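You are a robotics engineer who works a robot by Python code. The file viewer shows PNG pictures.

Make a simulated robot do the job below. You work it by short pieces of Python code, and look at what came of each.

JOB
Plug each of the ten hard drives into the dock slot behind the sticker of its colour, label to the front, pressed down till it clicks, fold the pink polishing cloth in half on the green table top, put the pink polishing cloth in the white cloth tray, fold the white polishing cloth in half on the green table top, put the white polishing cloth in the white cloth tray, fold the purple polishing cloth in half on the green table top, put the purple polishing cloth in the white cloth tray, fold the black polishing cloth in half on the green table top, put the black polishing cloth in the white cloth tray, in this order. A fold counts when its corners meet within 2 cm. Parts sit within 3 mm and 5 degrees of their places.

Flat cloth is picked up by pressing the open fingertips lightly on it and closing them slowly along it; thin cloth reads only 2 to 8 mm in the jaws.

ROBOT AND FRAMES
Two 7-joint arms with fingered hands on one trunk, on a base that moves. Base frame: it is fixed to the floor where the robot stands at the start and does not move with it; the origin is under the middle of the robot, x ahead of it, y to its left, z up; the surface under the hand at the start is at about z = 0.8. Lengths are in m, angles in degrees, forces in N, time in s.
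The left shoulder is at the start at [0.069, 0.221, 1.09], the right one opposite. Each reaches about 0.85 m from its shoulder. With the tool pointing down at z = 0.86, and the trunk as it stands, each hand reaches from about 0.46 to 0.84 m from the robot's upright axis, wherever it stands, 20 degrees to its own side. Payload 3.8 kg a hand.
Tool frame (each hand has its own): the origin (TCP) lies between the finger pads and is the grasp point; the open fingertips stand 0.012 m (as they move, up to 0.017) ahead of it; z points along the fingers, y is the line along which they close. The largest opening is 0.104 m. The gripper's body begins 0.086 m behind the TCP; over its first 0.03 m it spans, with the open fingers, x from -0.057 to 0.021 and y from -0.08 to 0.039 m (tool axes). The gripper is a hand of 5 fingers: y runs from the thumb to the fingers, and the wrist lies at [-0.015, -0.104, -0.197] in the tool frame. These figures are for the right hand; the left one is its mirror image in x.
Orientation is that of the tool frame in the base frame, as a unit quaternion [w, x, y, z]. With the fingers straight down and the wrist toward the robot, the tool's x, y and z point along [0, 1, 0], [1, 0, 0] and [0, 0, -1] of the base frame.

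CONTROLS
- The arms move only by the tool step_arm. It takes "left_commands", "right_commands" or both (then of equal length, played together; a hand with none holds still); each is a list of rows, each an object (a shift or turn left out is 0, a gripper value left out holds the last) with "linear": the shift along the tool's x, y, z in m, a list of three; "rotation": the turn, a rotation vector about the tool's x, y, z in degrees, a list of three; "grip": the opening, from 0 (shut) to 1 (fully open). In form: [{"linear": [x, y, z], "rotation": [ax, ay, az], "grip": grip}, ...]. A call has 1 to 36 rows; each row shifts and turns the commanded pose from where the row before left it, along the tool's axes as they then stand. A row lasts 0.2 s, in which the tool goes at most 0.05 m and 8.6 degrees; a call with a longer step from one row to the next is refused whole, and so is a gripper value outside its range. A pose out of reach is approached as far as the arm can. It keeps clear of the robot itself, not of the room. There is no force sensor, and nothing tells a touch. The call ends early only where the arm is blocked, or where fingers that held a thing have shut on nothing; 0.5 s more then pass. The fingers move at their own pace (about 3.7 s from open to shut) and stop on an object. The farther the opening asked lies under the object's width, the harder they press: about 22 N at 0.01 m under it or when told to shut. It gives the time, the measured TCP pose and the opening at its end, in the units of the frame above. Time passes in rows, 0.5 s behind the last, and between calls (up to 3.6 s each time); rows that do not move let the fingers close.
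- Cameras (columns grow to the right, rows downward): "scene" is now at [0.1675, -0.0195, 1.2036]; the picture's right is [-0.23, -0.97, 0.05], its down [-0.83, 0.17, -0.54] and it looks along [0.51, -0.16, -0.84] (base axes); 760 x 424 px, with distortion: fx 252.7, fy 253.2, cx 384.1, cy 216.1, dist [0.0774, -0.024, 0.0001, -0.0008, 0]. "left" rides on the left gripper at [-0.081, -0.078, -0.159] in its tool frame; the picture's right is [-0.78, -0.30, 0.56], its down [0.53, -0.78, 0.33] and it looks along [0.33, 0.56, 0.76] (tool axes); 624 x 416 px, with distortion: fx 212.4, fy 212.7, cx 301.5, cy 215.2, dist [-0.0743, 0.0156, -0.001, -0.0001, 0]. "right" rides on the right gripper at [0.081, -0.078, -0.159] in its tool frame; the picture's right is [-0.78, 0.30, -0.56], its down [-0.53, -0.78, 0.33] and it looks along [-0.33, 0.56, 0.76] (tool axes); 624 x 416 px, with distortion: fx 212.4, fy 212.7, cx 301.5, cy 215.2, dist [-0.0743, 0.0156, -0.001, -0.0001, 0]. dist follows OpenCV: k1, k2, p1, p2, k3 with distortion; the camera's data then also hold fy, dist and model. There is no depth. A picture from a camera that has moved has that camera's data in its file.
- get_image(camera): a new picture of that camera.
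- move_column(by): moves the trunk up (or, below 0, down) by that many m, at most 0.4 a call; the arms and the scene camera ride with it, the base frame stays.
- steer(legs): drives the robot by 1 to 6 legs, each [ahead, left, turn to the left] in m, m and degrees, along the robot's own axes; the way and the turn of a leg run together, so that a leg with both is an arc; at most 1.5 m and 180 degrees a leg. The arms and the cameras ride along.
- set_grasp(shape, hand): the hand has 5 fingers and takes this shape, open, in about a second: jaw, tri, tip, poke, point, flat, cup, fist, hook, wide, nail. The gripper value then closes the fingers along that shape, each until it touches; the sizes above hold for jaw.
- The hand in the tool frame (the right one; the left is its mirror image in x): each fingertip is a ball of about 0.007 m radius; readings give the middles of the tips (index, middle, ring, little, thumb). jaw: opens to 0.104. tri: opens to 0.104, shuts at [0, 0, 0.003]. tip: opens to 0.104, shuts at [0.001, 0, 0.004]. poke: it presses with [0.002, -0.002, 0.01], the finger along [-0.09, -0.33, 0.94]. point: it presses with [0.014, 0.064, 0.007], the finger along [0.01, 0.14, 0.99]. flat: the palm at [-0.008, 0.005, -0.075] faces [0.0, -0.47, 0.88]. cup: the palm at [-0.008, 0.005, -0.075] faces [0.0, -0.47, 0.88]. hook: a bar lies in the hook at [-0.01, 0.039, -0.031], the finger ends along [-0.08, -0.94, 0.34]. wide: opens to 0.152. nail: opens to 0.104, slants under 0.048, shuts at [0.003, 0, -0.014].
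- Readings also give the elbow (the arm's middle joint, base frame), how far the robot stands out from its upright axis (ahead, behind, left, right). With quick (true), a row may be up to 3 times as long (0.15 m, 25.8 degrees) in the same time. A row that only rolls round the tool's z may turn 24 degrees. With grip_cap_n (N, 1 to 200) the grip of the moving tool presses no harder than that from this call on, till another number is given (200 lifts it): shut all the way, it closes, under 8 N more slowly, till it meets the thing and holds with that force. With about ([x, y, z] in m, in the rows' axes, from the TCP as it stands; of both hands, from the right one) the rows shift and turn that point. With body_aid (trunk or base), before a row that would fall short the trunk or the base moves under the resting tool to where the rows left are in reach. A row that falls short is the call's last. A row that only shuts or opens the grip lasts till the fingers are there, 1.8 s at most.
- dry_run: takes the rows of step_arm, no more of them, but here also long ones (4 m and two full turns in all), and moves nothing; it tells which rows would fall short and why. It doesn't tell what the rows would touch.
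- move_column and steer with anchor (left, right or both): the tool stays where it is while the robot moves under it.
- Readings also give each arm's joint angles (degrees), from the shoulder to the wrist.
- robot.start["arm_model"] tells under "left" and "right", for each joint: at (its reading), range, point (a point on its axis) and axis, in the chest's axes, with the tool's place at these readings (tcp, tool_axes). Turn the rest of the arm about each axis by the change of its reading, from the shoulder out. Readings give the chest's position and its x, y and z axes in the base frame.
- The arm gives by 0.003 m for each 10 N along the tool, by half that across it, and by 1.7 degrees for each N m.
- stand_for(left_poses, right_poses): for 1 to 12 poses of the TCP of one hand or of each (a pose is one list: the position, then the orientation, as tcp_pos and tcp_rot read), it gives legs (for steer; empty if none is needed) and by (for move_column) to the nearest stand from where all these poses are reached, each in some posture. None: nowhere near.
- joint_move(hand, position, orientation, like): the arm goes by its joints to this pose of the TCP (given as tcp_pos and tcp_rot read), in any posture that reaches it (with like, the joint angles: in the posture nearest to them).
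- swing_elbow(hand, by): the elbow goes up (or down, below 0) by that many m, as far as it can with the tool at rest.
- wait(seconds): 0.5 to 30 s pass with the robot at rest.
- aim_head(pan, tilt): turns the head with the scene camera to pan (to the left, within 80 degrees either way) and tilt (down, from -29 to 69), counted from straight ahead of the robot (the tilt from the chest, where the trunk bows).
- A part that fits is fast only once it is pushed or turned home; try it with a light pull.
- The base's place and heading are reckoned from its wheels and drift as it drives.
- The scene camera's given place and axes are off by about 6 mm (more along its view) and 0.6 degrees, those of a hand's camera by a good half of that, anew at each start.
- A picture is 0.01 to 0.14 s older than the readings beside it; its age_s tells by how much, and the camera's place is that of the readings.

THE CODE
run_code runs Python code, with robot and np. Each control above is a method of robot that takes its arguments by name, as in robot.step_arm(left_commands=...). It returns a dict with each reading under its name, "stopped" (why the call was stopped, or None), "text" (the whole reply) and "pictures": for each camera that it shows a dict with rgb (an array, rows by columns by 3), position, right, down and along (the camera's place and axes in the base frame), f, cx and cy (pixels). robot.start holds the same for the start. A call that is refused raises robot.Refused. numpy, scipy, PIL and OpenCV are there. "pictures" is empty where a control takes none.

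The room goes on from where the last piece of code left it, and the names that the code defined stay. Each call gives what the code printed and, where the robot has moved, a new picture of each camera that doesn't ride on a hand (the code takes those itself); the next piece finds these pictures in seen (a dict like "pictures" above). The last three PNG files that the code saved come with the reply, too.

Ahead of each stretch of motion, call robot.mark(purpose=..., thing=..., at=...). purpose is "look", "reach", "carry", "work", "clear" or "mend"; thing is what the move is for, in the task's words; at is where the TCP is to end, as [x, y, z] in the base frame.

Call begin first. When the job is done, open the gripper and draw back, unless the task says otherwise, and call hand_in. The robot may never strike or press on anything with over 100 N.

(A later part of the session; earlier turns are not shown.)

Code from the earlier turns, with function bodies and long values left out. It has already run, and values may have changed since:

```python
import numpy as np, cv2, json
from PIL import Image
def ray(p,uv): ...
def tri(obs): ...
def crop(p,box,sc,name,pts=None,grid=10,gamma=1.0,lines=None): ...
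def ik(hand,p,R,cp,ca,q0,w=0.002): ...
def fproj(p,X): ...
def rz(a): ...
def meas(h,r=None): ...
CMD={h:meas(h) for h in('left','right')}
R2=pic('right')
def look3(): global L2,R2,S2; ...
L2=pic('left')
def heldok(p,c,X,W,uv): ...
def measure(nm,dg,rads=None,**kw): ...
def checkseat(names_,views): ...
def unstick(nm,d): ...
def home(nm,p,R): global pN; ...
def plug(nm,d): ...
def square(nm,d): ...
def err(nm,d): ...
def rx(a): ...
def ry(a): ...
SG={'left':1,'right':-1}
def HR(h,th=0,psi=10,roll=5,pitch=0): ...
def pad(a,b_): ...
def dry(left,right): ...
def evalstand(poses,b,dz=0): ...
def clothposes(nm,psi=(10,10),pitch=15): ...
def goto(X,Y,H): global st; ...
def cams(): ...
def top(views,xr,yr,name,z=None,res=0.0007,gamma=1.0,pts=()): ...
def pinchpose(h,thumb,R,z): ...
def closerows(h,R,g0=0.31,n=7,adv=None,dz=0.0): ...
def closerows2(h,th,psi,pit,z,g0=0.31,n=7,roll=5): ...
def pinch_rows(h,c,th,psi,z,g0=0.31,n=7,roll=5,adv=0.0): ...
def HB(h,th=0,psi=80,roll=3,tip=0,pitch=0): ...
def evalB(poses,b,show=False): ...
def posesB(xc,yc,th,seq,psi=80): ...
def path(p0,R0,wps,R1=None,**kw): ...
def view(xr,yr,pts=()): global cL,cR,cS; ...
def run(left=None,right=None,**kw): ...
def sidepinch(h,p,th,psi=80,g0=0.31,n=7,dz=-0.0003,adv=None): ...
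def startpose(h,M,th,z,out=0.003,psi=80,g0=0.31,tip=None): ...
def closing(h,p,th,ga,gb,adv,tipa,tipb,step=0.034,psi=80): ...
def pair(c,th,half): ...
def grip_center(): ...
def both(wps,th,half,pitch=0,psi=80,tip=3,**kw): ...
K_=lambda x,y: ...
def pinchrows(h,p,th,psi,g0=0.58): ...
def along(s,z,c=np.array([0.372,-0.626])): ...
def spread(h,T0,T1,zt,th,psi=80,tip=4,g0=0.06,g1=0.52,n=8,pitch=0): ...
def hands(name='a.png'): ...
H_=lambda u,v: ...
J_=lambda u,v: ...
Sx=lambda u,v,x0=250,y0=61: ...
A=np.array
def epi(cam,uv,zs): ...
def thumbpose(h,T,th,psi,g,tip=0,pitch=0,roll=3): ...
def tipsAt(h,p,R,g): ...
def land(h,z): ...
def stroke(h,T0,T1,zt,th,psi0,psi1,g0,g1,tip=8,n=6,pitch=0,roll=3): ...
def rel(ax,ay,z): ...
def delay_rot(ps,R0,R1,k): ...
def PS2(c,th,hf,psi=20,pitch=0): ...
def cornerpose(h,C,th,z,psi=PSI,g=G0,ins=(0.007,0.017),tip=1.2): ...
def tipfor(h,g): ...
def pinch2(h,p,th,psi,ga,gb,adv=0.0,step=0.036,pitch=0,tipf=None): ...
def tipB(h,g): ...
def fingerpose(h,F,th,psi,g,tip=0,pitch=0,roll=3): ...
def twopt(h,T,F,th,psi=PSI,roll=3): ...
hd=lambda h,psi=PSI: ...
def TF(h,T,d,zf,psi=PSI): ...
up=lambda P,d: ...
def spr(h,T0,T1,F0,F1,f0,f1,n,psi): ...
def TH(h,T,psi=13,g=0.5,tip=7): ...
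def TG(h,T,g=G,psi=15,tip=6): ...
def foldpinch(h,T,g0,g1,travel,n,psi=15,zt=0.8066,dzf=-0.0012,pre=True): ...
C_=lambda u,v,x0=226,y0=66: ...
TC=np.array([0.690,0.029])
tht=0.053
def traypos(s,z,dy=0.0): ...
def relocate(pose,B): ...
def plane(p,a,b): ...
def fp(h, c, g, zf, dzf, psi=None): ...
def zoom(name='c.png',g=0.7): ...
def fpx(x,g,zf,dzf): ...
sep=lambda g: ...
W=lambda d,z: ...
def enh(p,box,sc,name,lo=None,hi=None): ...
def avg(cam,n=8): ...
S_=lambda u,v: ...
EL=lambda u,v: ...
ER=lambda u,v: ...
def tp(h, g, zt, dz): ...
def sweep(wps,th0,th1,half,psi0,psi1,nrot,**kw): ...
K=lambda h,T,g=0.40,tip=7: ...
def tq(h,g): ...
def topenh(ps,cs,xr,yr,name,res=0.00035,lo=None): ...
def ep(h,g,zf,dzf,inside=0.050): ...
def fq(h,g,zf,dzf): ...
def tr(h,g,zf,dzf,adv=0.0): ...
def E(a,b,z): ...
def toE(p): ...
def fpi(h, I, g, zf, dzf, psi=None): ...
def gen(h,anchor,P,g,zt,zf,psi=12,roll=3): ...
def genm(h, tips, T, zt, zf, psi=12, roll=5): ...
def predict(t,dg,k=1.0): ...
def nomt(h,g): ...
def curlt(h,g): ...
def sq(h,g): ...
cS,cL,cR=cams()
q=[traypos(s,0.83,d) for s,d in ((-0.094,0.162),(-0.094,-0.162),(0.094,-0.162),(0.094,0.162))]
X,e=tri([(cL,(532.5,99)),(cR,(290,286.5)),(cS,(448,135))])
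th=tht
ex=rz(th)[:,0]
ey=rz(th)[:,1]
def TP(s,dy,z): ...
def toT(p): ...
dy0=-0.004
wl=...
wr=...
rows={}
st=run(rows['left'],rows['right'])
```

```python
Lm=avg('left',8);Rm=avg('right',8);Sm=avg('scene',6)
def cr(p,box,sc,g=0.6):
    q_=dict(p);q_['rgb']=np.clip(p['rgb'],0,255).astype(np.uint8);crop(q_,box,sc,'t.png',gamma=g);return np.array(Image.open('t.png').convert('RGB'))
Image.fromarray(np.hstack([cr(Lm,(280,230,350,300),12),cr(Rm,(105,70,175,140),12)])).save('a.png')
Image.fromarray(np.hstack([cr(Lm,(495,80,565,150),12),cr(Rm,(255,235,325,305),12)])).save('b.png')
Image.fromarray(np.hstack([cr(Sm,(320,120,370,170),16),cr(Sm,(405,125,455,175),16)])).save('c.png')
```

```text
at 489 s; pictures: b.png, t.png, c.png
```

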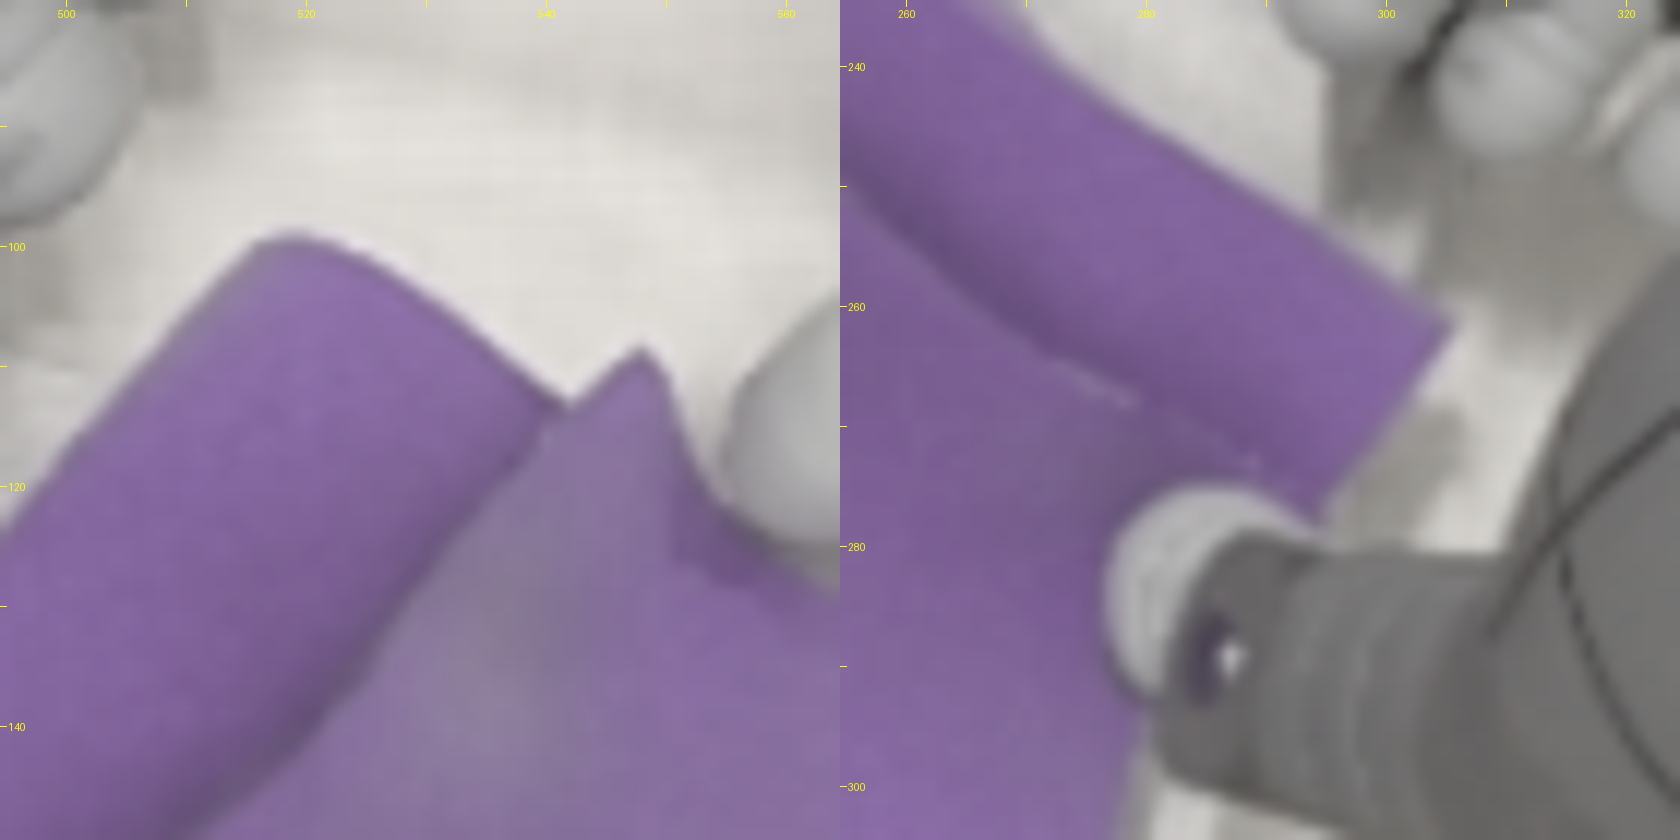

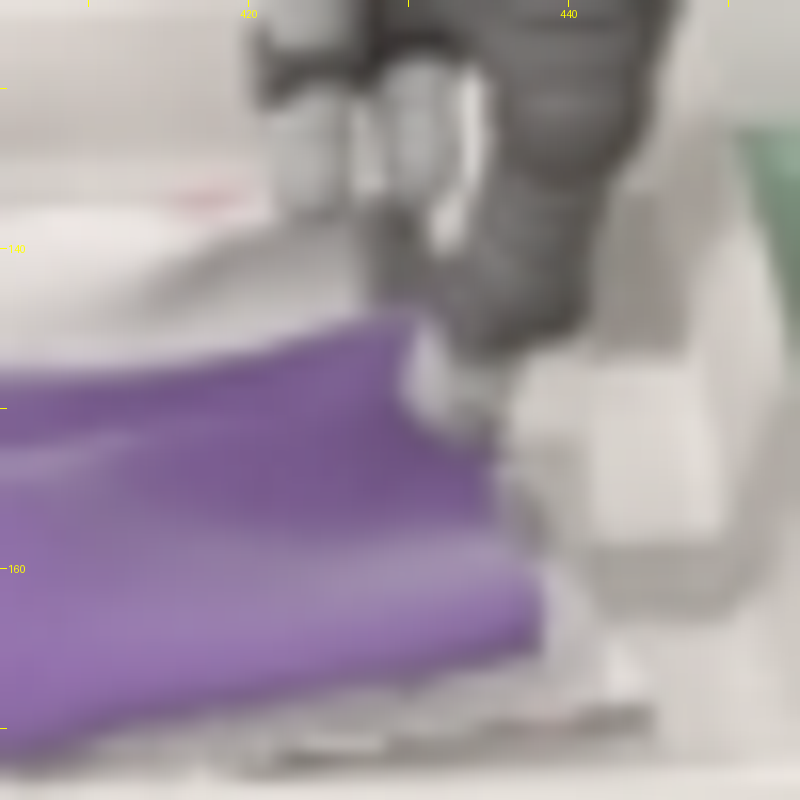

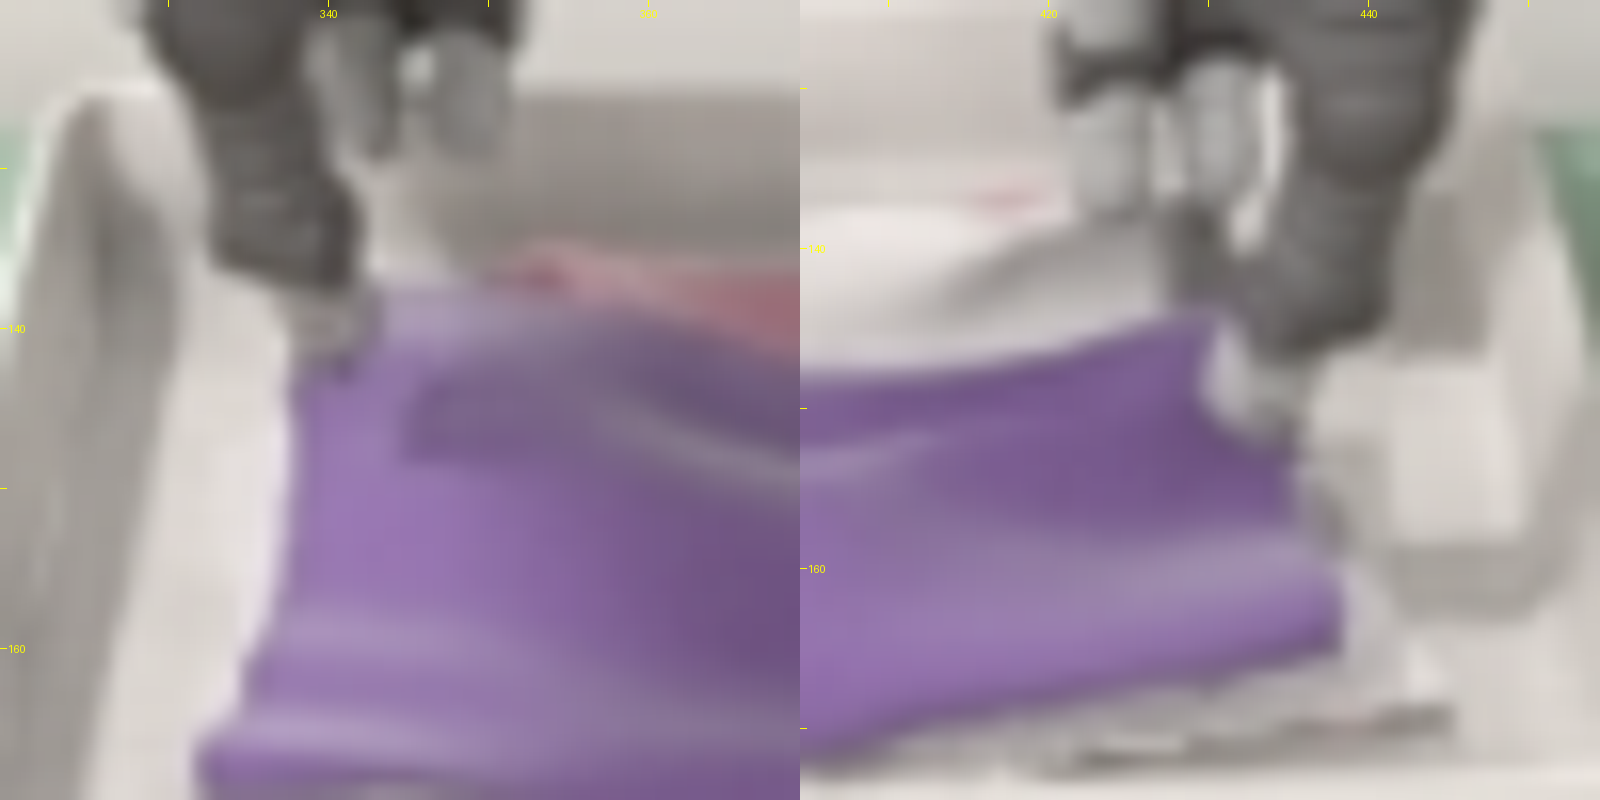

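View a.png

```text
The path a.png is not an absolute path, it should start with `/`. Maybe you meant /a.png?
```

```python
import os;print(os.getcwd())
print('right top corner',tri([(cL,(517,99.5)),(cR,(305.5,261.5))]))
print('left top corner',tri([(cL,(300,248)),(cR,(156,90.5))]))
print('left bit',tri([(cL,(300.5,265.5)),(cR,(135,89))]))
Image.fromarray(np.hstack([cr(Lm,(280,230,350,300),12),cr(Rm,(105,70,175,140),12)])).save('a.png')
```

```text
/workdir/runs/start0
right top corner (array([ 0.71021562, -0.09438019,  0.83314125]), [array([0.3, 0.5]), array([ 0.4, -0.3])])
left top corner (array([0.73183467, 0.13386499, 0.83183018]), [array([0.2, 0.4]), array([ 0.5, -0.2])])
left bit (array([0.71636103, 0.14282739, 0.82993949]), [array([0.1, 0.2]), array([ 0.3, -0.1])])
at 489 s; pictures: t.png, a.png
```

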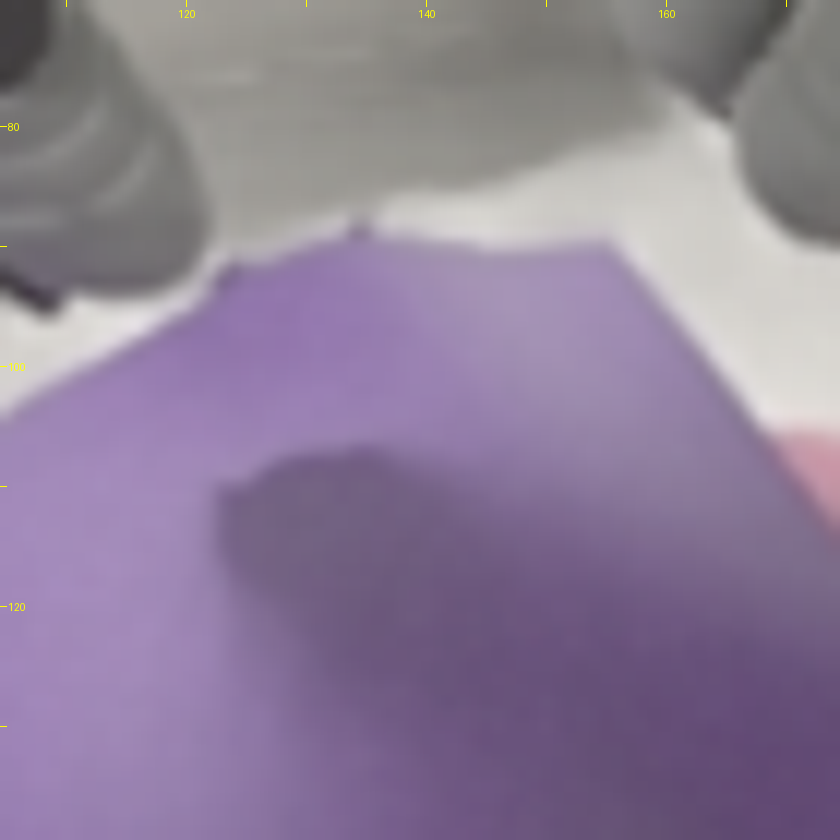

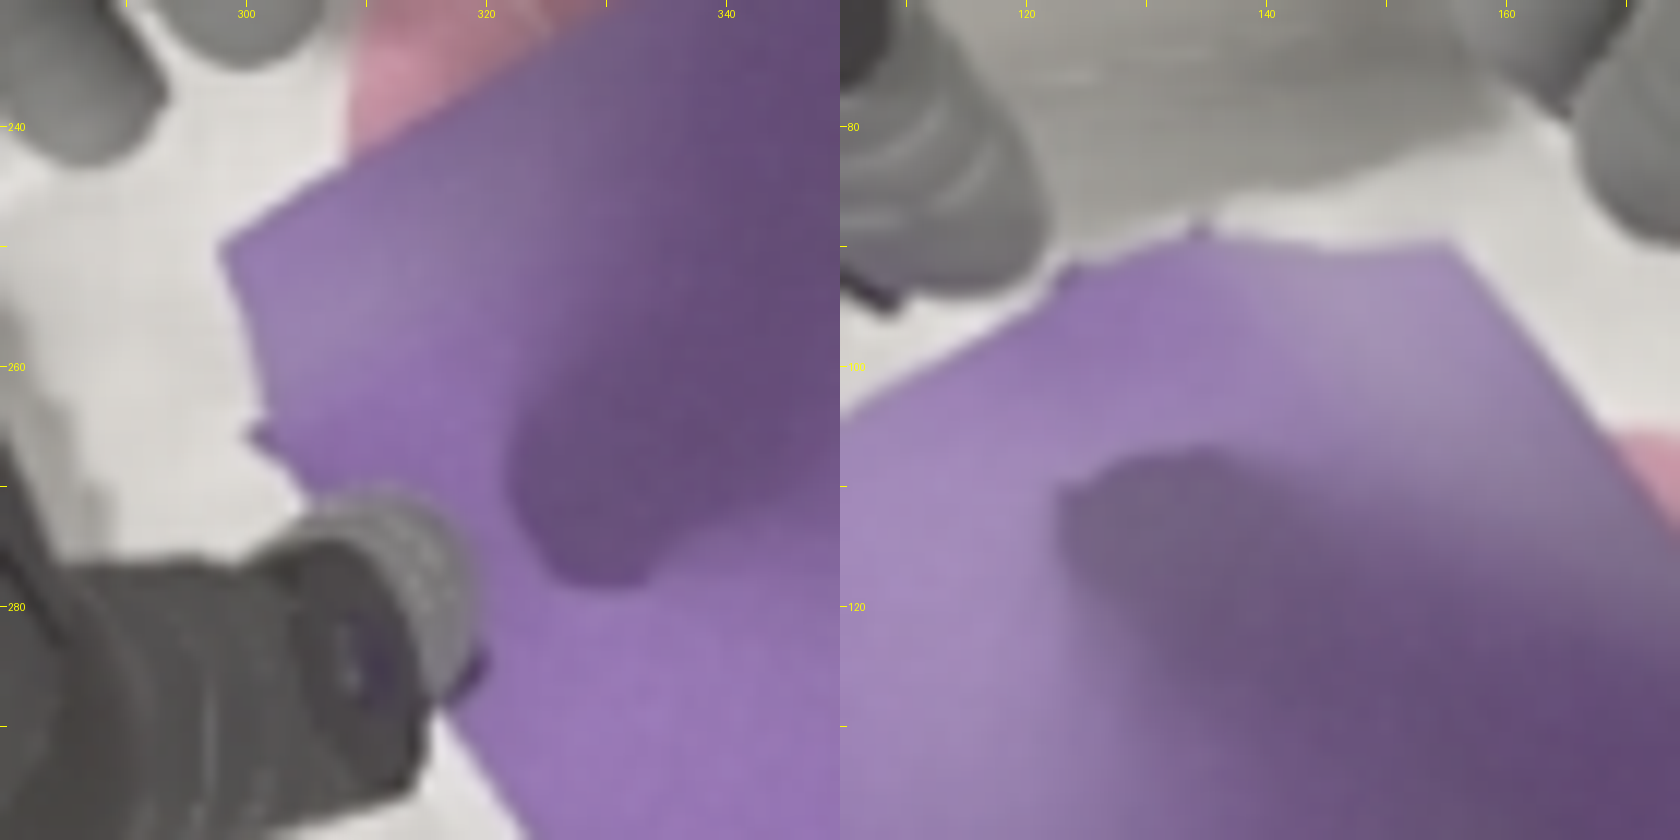

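```python
robot.mark(purpose='look',thing='purple polishing cloth',at=[0.70,-0.18,0.865])
tg={'left':A([0.695,0.225,0.868]),'right':A([0.705,-0.185,0.865])}
rows={h:path(*CMD[h],[0.5*(CMD[h][0]+tg[h])+A([0,0,0.008]),tg[h]],HB(h,th,48,tip=2),n=6) for h in SG}
if dry(rows['left'],rows['right']):
    st=run(rows['left'],rows['right'])
look3();cS,cL,cR=cams();Lm=avg('left',8);Rm=avg('right',8)
print(cL['position'],cR['position'])
uL=fproj(cL,A([[0.72,0.138,0.825]]))[0].astype(int);uR=fproj(cR,A([[0.70,-0.095,0.825]]))[0].astype(int);print(uL,uR)
Image.fromarray(np.hstack([L2['rgb'],R2['rgb']])).resize((1872,624)).save('a.png')
im=np.hstack([cr(Lm,(uL[0]-40,uL[1]-40,uL[0]+40,uL[1]+40),11),cr(Rm,(uR[0]-40,uR[1]-40,uR[0]+40,uR[1]+40),11)]);Image.fromarray(im).save('t.png')
```

```text
every row is in reach
left t 490.8 at [0.6948 0.2237 0.8687] meas-cmd mm [-0.2 -1.3  0.7] deg [-0.2 -0.3 -0.2] open 0.0349 q [93.0, 33.4, -76.2, 50.8, 103.6, -60.6, -36.8]
right t 490.8 at [ 0.705  -0.1859  0.8654] meas-cmd mm [ 0.  -0.9  0.4] deg [ 0.6 -0.1 -0.1] open 0.0332 q [88.0, 36.1, -67.0, 53.3, 98.1, -64.1, -38.0]
[0.58035969 0.23149629 1.02404806] [ 0.59487881 -0.20981578  1.02940312]
[330 188] [252 187]
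at 491 s; pictures: scene, a.png, t.png
```

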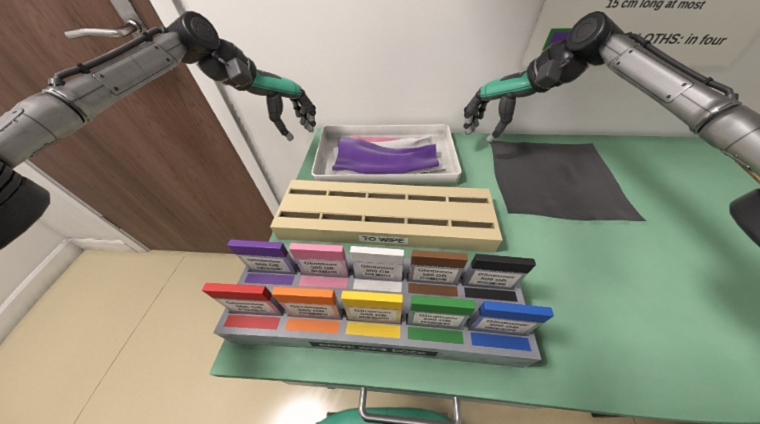

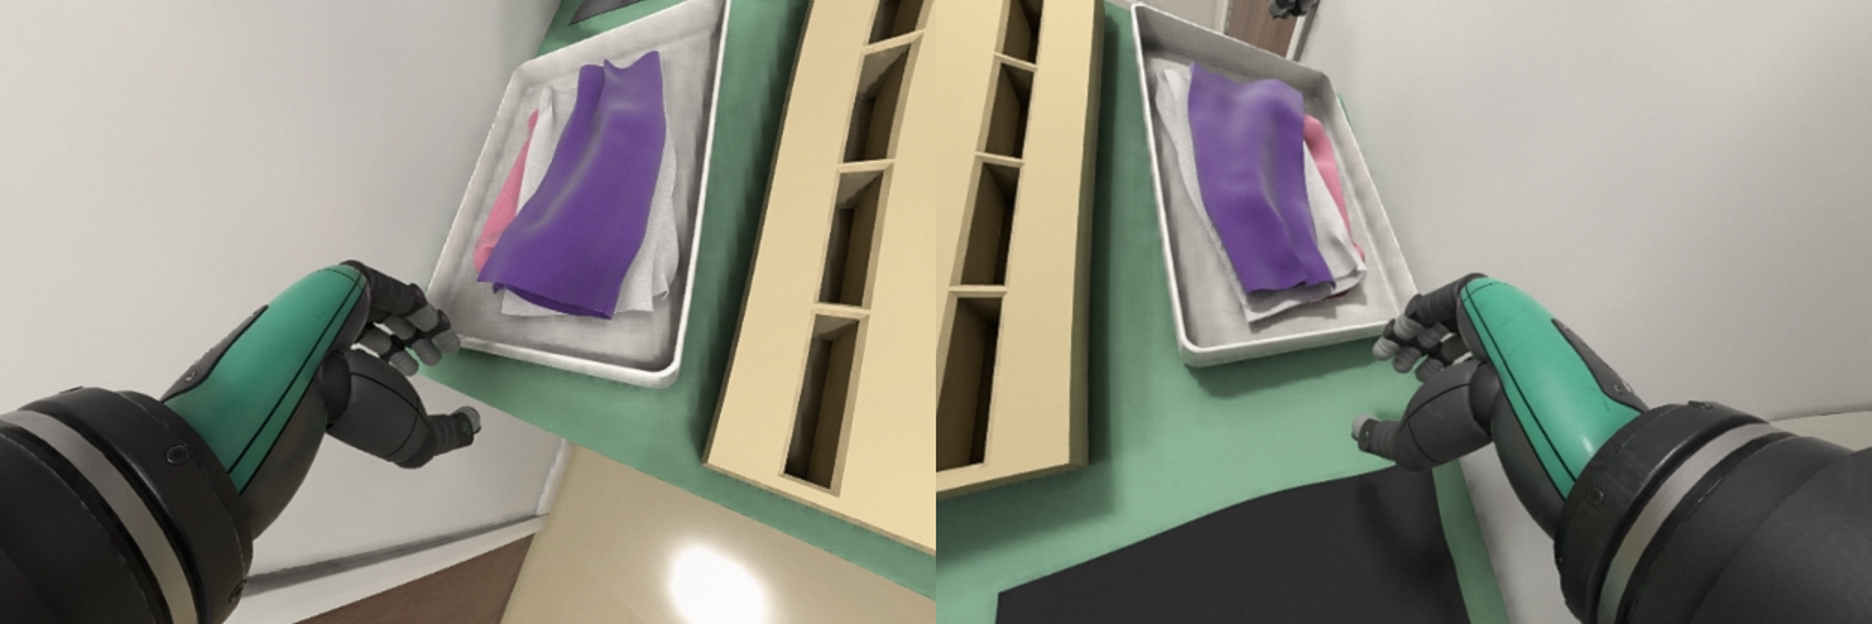

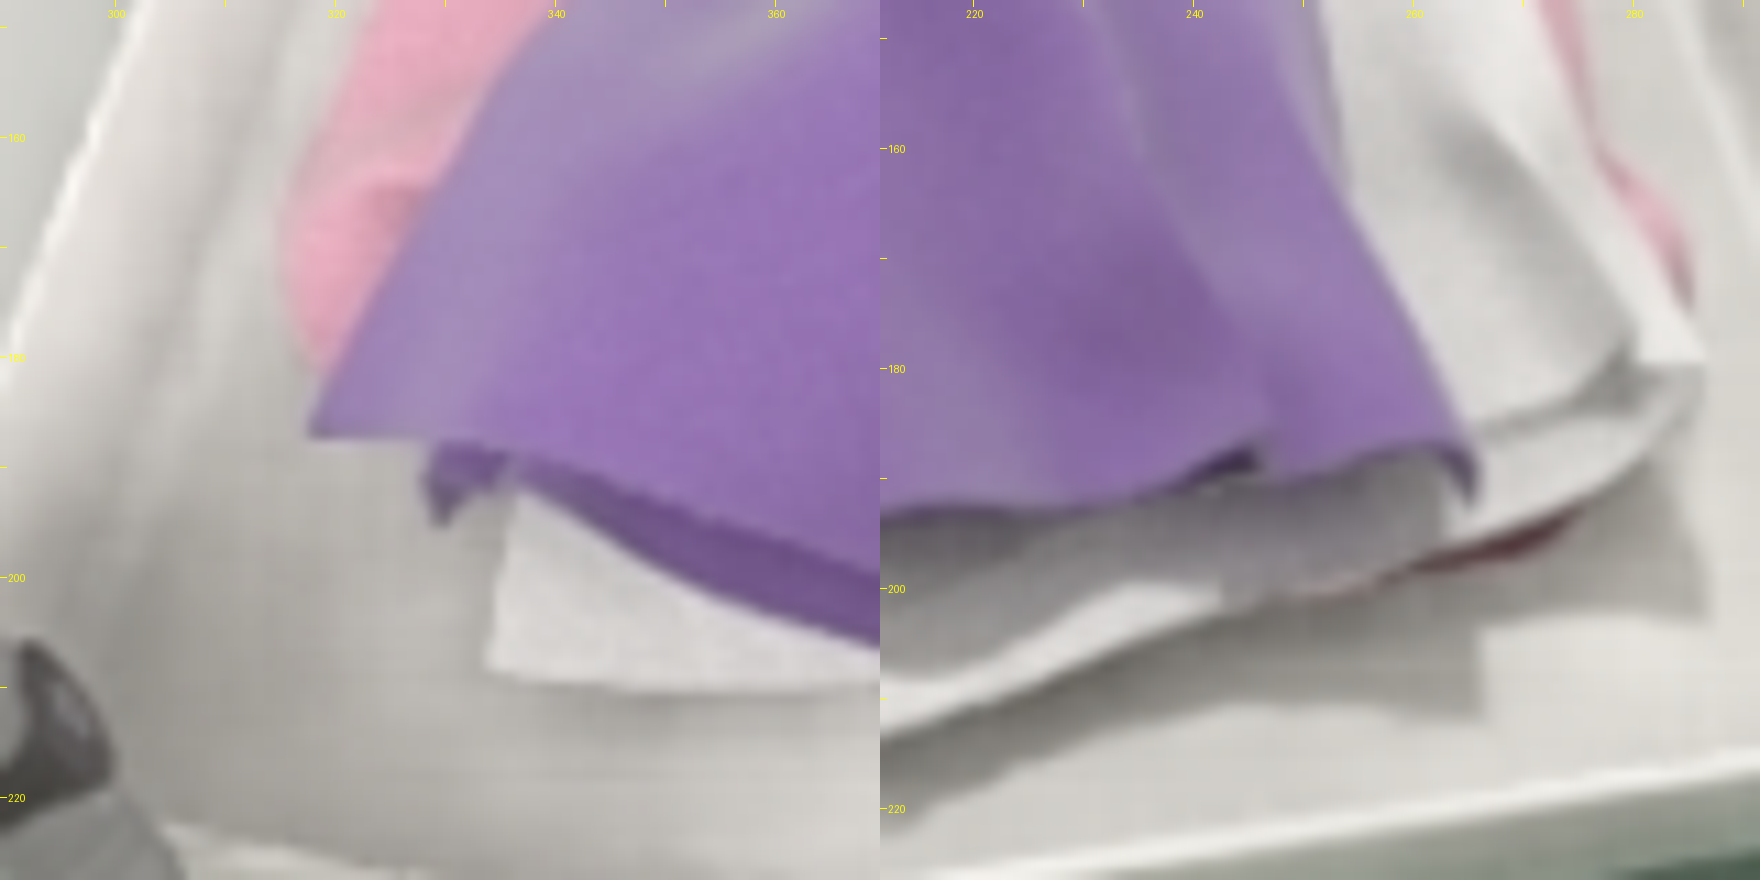

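```python
def ony(p,uv,y):
    d=ray(p,np.array(uv,float));o=np.array(p['position']);return np.round(o+d*(y-o[1])/d[1],4)
print(fproj(cL,A([[0.7164,0.1428,0.8299],[0.7318,0.1339,0.8318]])),fproj(cR,A([[0.7102,-0.0944,0.8331]])))
for uv in [(329.5,195),(328,190),(330,187.5),(336,190),(345,197),(360,203),(370,206)]:print(uv,ony(cL,uv,0.143))
for uv in [(317.5,187),(335,188),(350,192.5),(370,199)]:print(uv,ony(cL,uv,0.137))
for uv in [(265,192),(263,187),(250,190),(246,186),(232,192.5),(212,193)]:print(uv,ony(cR,uv,-0.095))
Image.fromarray(np.hstack([cr(Lm,(310,170,420,225),16,0.5)])).save('a.png')
Image.fromarray(np.hstack([cr(Rm,(190,165,300,220),16,0.5)])).save('b.png')
Image.fromarray(np.hstack([cr(Lm,(375,25,455,75),16,0.6)])).save('t.png')
```

```text
[[330.10327115 190.11588154]
 [321.34322103 181.66232079]] [[262.95147652 183.74109387]]
(329.5, 195) [0.7245 0.143  0.8157]
(328, 190) [0.7193 0.143  0.8299]
(330, 187.5) [0.7126 0.143  0.8374]
(336, 190) [0.7069 0.143  0.8326]
(345, 197) [0.7024 0.143  0.8162]
(360, 203) [0.6872 0.143  0.8047]
(370, 206) [0.676  0.143  0.8002]
(317.5, 187) [0.7421 0.137  0.822 ]
(335, 188) [0.7144 0.137  0.8249]
(350, 192.5) [0.6974 0.137  0.8174]
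(370, 199) [0.676  0.137  0.8066]
(265, 192) [ 0.7213 -0.095   0.8136]
(263, 187) [ 0.713  -0.095   0.8264]
(250, 190) [ 0.6989 -0.095   0.8192]
(246, 186) [ 0.6906 -0.095   0.8287]
(232, 192.5) [ 0.6786 -0.095   0.8137]
(212, 193) [ 0.6562 -0.095   0.8133]
at 491 s; pictures: a.png, b.png, t.png
```

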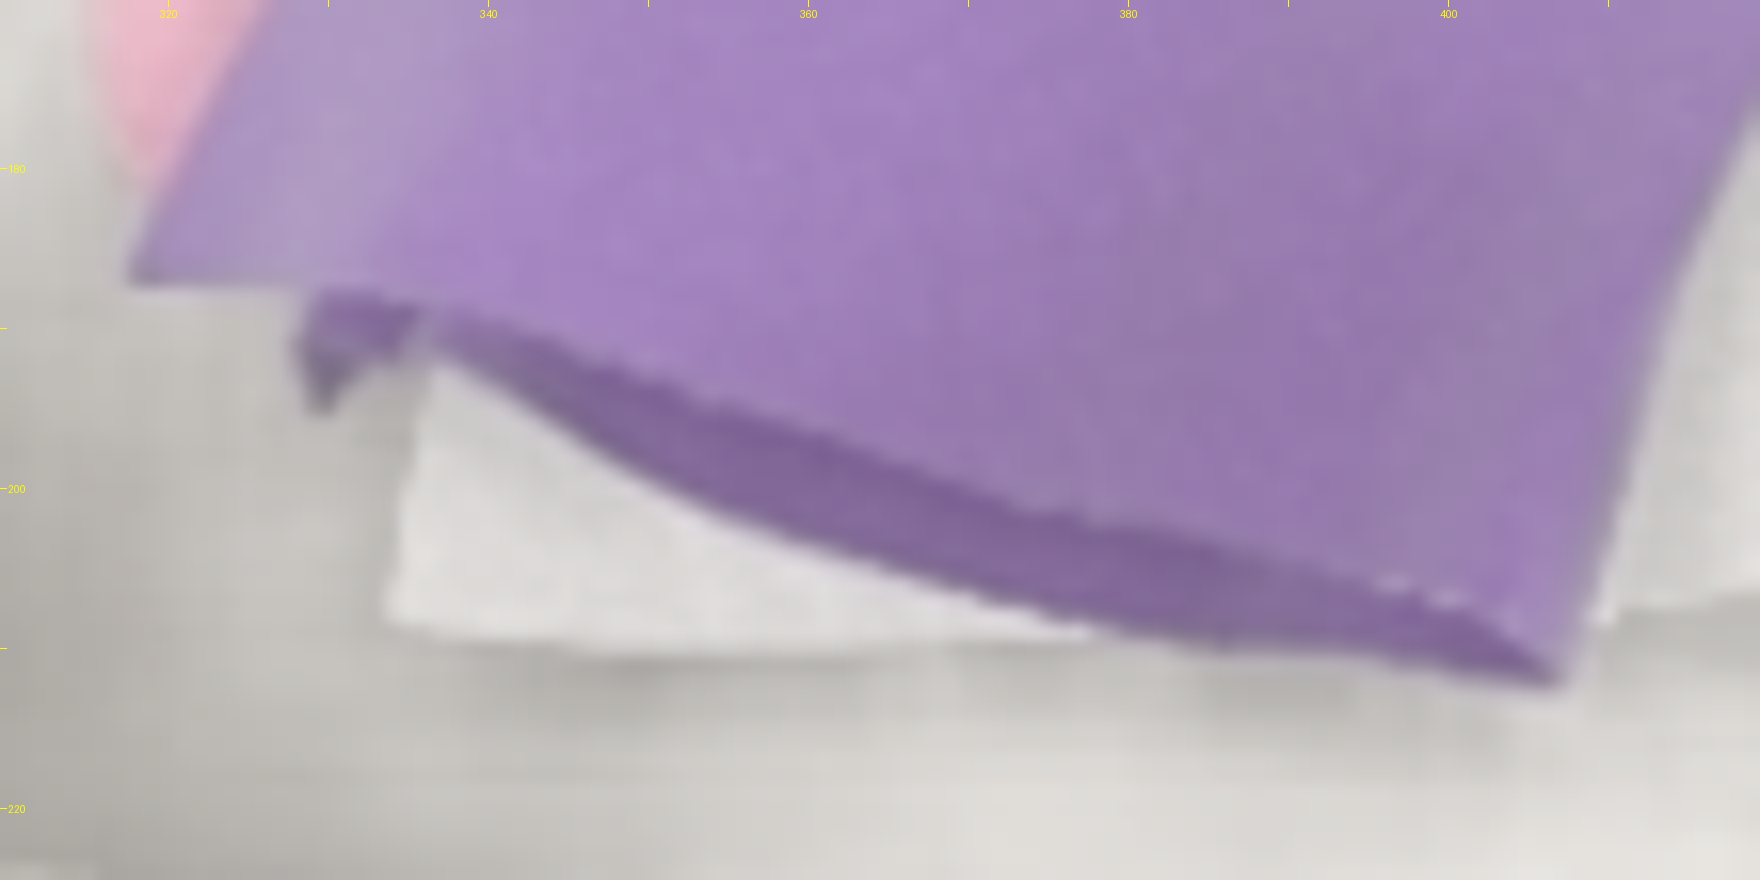

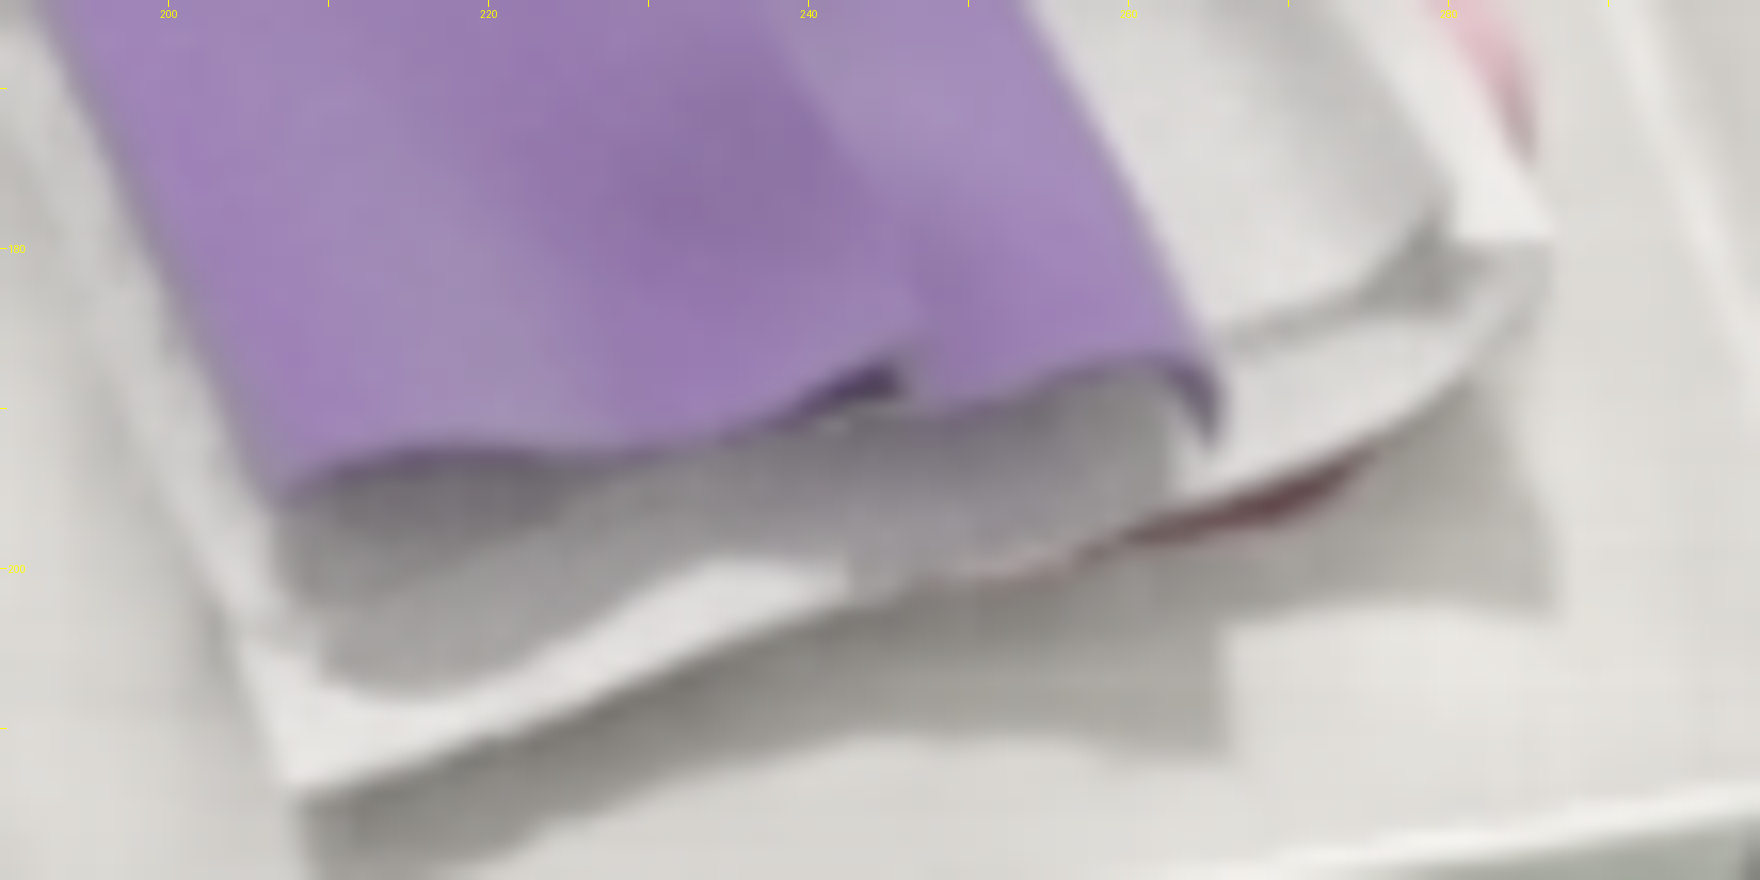

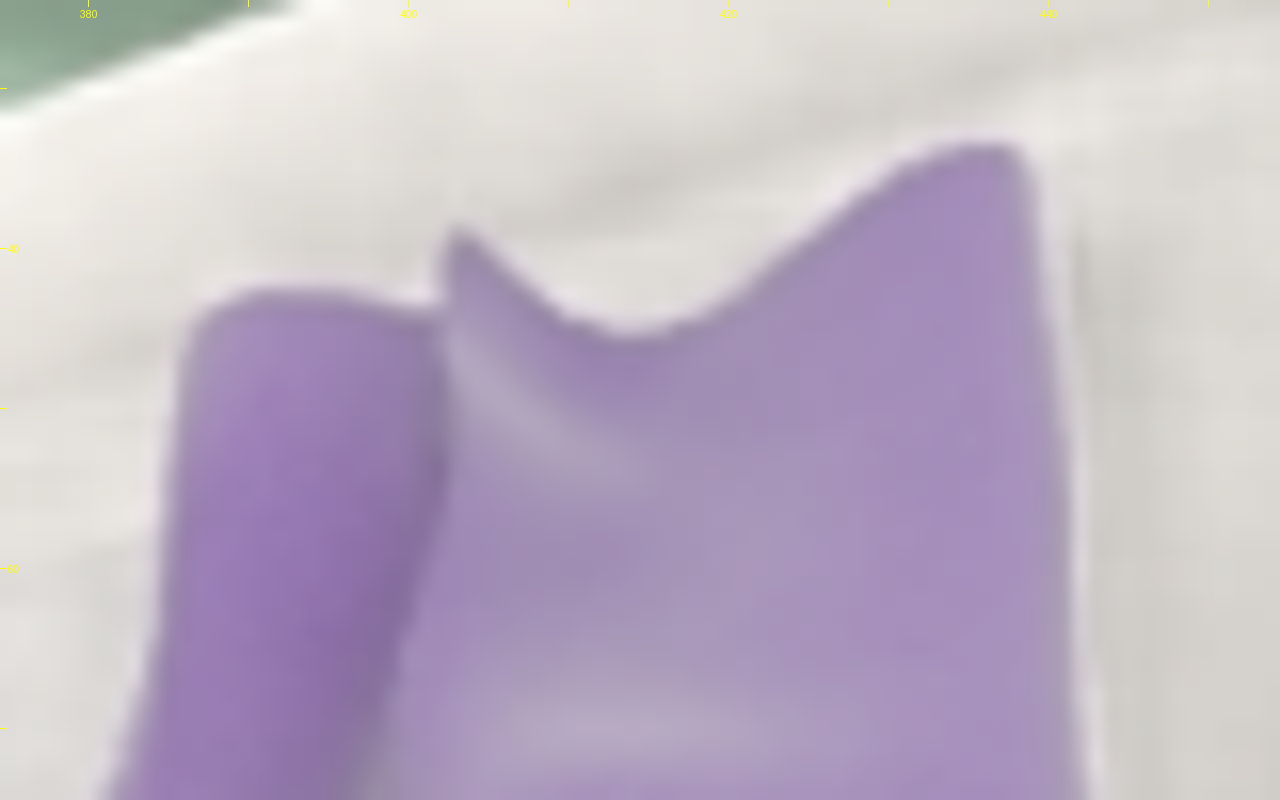

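```python
V={}
V['side1']=dict(cL=cL,cR=cR,Lm=Lm,Rm=Rm)
print(st['chest position'],st['chest axes'])
cp=np.array(st['chest position']);cax=np.array(st['chest axes']).T
def camof(h,p,R):return p+R@A([-SG[h]*0.081,-0.078,-0.159])
for h,tgt in (('left',A([0.72,0.14,0.815])),('right',A([0.71,-0.09,0.815]))):
    res=[]
    for psi in (30,45,60,75,90):
      for tip in (0,15,30):
        for roll in (3,-12,-25):
          R=HB(h,th,psi,tip=tip,roll=roll)
          for x in (0.66,0.69,0.72):
            for dy in (0.11,0.15,0.2):
                p=A([x,tgt[1]+SG[h]*dy,0.828 if h=='right' else 0.815]);c=camof(h,p,R);d=tgt-c
                al=R@A([SG[h]*0.33,0.56,0.76]);ang=np.degrees(np.arccos(al@d/np.linalg.norm(d)/np.linalg.norm(al)))
                el=np.degrees(np.arctan2(-d[2],abs(d[1])))
                if ang>42 or el>40 or el<27:continue
                q_,e,m=ik(h,p,R,cp,cax,np.array(st[h+'_joint angles'],float))
                if e<1e-3:res.append((round(np.degrees(np.arctan2(d[0],abs(d[1])))),round(el),round(np.linalg.norm(d),2),psi,tip,roll,x,dy,round(m)))
    res.sort();print(h);[print(r) for r in res[:12]]
```

```text
[0.0287, -0.0014, 1.0973] [[0.9769, 0.0467, -0.2086], [-0.0478, 0.9989, 0.0], [0.2084, 0.01, 0.978]]
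left
(33, 27, np.float64(0.35), 90, 0, -12, 0.66, 0.2, 24)
(34, 30, np.float64(0.32), 75, 0, -12, 0.69, 0.2, 24)
(34, 34, np.float64(0.28), 60, 0, -12, 0.72, 0.2, 20)
(35, 39, np.float64(0.29), 45, 0, 3, 0.69, 0.2, 29)
(36, 28, np.float64(0.35), 60, 15, 3, 0.66, 0.2, 31)
(36, 31, np.float64(0.31), 45, 15, 3, 0.69, 0.2, 41)
(36, 36, np.float64(0.27), 30, 15, 3, 0.72, 0.2, 47)
(36, 36, np.float64(0.32), 60, 0, 3, 0.66, 0.2, 29)
(37, 33, np.float64(0.29), 60, 15, 3, 0.69, 0.15, 22)
(38, 27, np.float64(0.3), 75, 15, -12, 0.69, 0.15, 34)
(38, 32, np.float64(0.26), 75, 15, -12, 0.72, 0.11, 11)
(38, 32, np.float64(0.32), 90, 0, -12, 0.66, 0.15, 37)
right
(24, 28, np.float64(0.35), 90, 0, -12, 0.69, 0.2, 20)
(25, 31, np.float64(0.32), 75, 0, -12, 0.72, 0.2, 18)
(27, 29, np.float64(0.34), 60, 15, 3, 0.69, 0.2, 29)
(27, 32, np.float64(0.31), 45, 15, 3, 0.72, 0.2, 39)
(27, 37, np.float64(0.32), 60, 0, 3, 0.69, 0.2, 26)
(28, 28, np.float64(0.29), 75, 15, -12, 0.72, 0.15, 27)
(28, 28, np.float64(0.29), 90, 0, -25, 0.72, 0.15, 42)
(28, 34, np.float64(0.34), 75, 0, 3, 0.66, 0.2, 27)
(29, 28, np.float64(0.36), 90, 0, -12, 0.66, 0.2, 34)
(29, 29, np.float64(0.29), 90, 15, -12, 0.69, 0.11, 26)
(29, 33, np.float64(0.31), 90, 0, -12, 0.69, 0.15, 34)
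(30, 27, np.float64(0.31), 60, 15, -12, 0.72, 0.2, 46)
at 491 s; pictures: none, as the robot has not moved
```

```python
robot.mark(purpose='look',thing='purple polishing cloth',at=[0.70,-0.29,0.838])
tg={'left':A([0.68,0.335,0.82]),'right':A([0.70,-0.29,0.838])}
rows={h:path(*CMD[h],[0.5*(CMD[h][0]+tg[h])+A([0,0,0.008]),tg[h]],HB(h,th,46,tip=16),n=5) for h in SG}
if dry(rows['left'],rows['right']):
    st=run(rows['left'],rows['right'])
look3();cS,cL,cR=cams();Lm=avg('left',10);Rm=avg('right',10)
V['side2']=dict(cL=cL,cR=cR,Lm=Lm,Rm=Rm)
print(cL['position'],cR['position'])
uL=fproj(cL,A([[0.69,0.138,0.82]]))[0].astype(int);uR=fproj(cR,A([[0.69,-0.095,0.82]]))[0].astype(int);print(uL,uR)
Image.fromarray(cr(Lm,(uL[0]-50,uL[1]-30,uL[0]+55,uL[1]+25),16,0.5)).save('a.png')
Image.fromarray(cr(Rm,(uR[0]-50,uR[1]-30,uR[0]+55,uR[1]+25),16,0.5)).save('b.png')
Image.fromarray(np.hstack([L2['rgb'],R2['rgb']])).resize((1872,624)).save('t.png')
```

```text
every row is in reach
left t 492.4 at [0.6796 0.3341 0.8202] meas-cmd mm [-0.4 -0.9  0.2] deg [-0.  -0.3  0.3] open 0.0349 q [78.6, 46.0, -64.6, 50.5, 118.9, -53.9, -60.8]
right t 492.4 at [ 0.7    -0.2916  0.8374] meas-cmd mm [ 0.  -1.6 -0.6] deg [ 0.2 -0.  -0. ] open 0.0333 q [76.0, 47.4, -56.2, 51.6, 113.9, -59.0, -60.0]
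[0.53895163 0.36051379 0.95051946] [ 0.5648602  -0.33930566  0.97556672]
[374 109] [221 125]
at 492 s; pictures: scene, a.png, b.png, t.png
```

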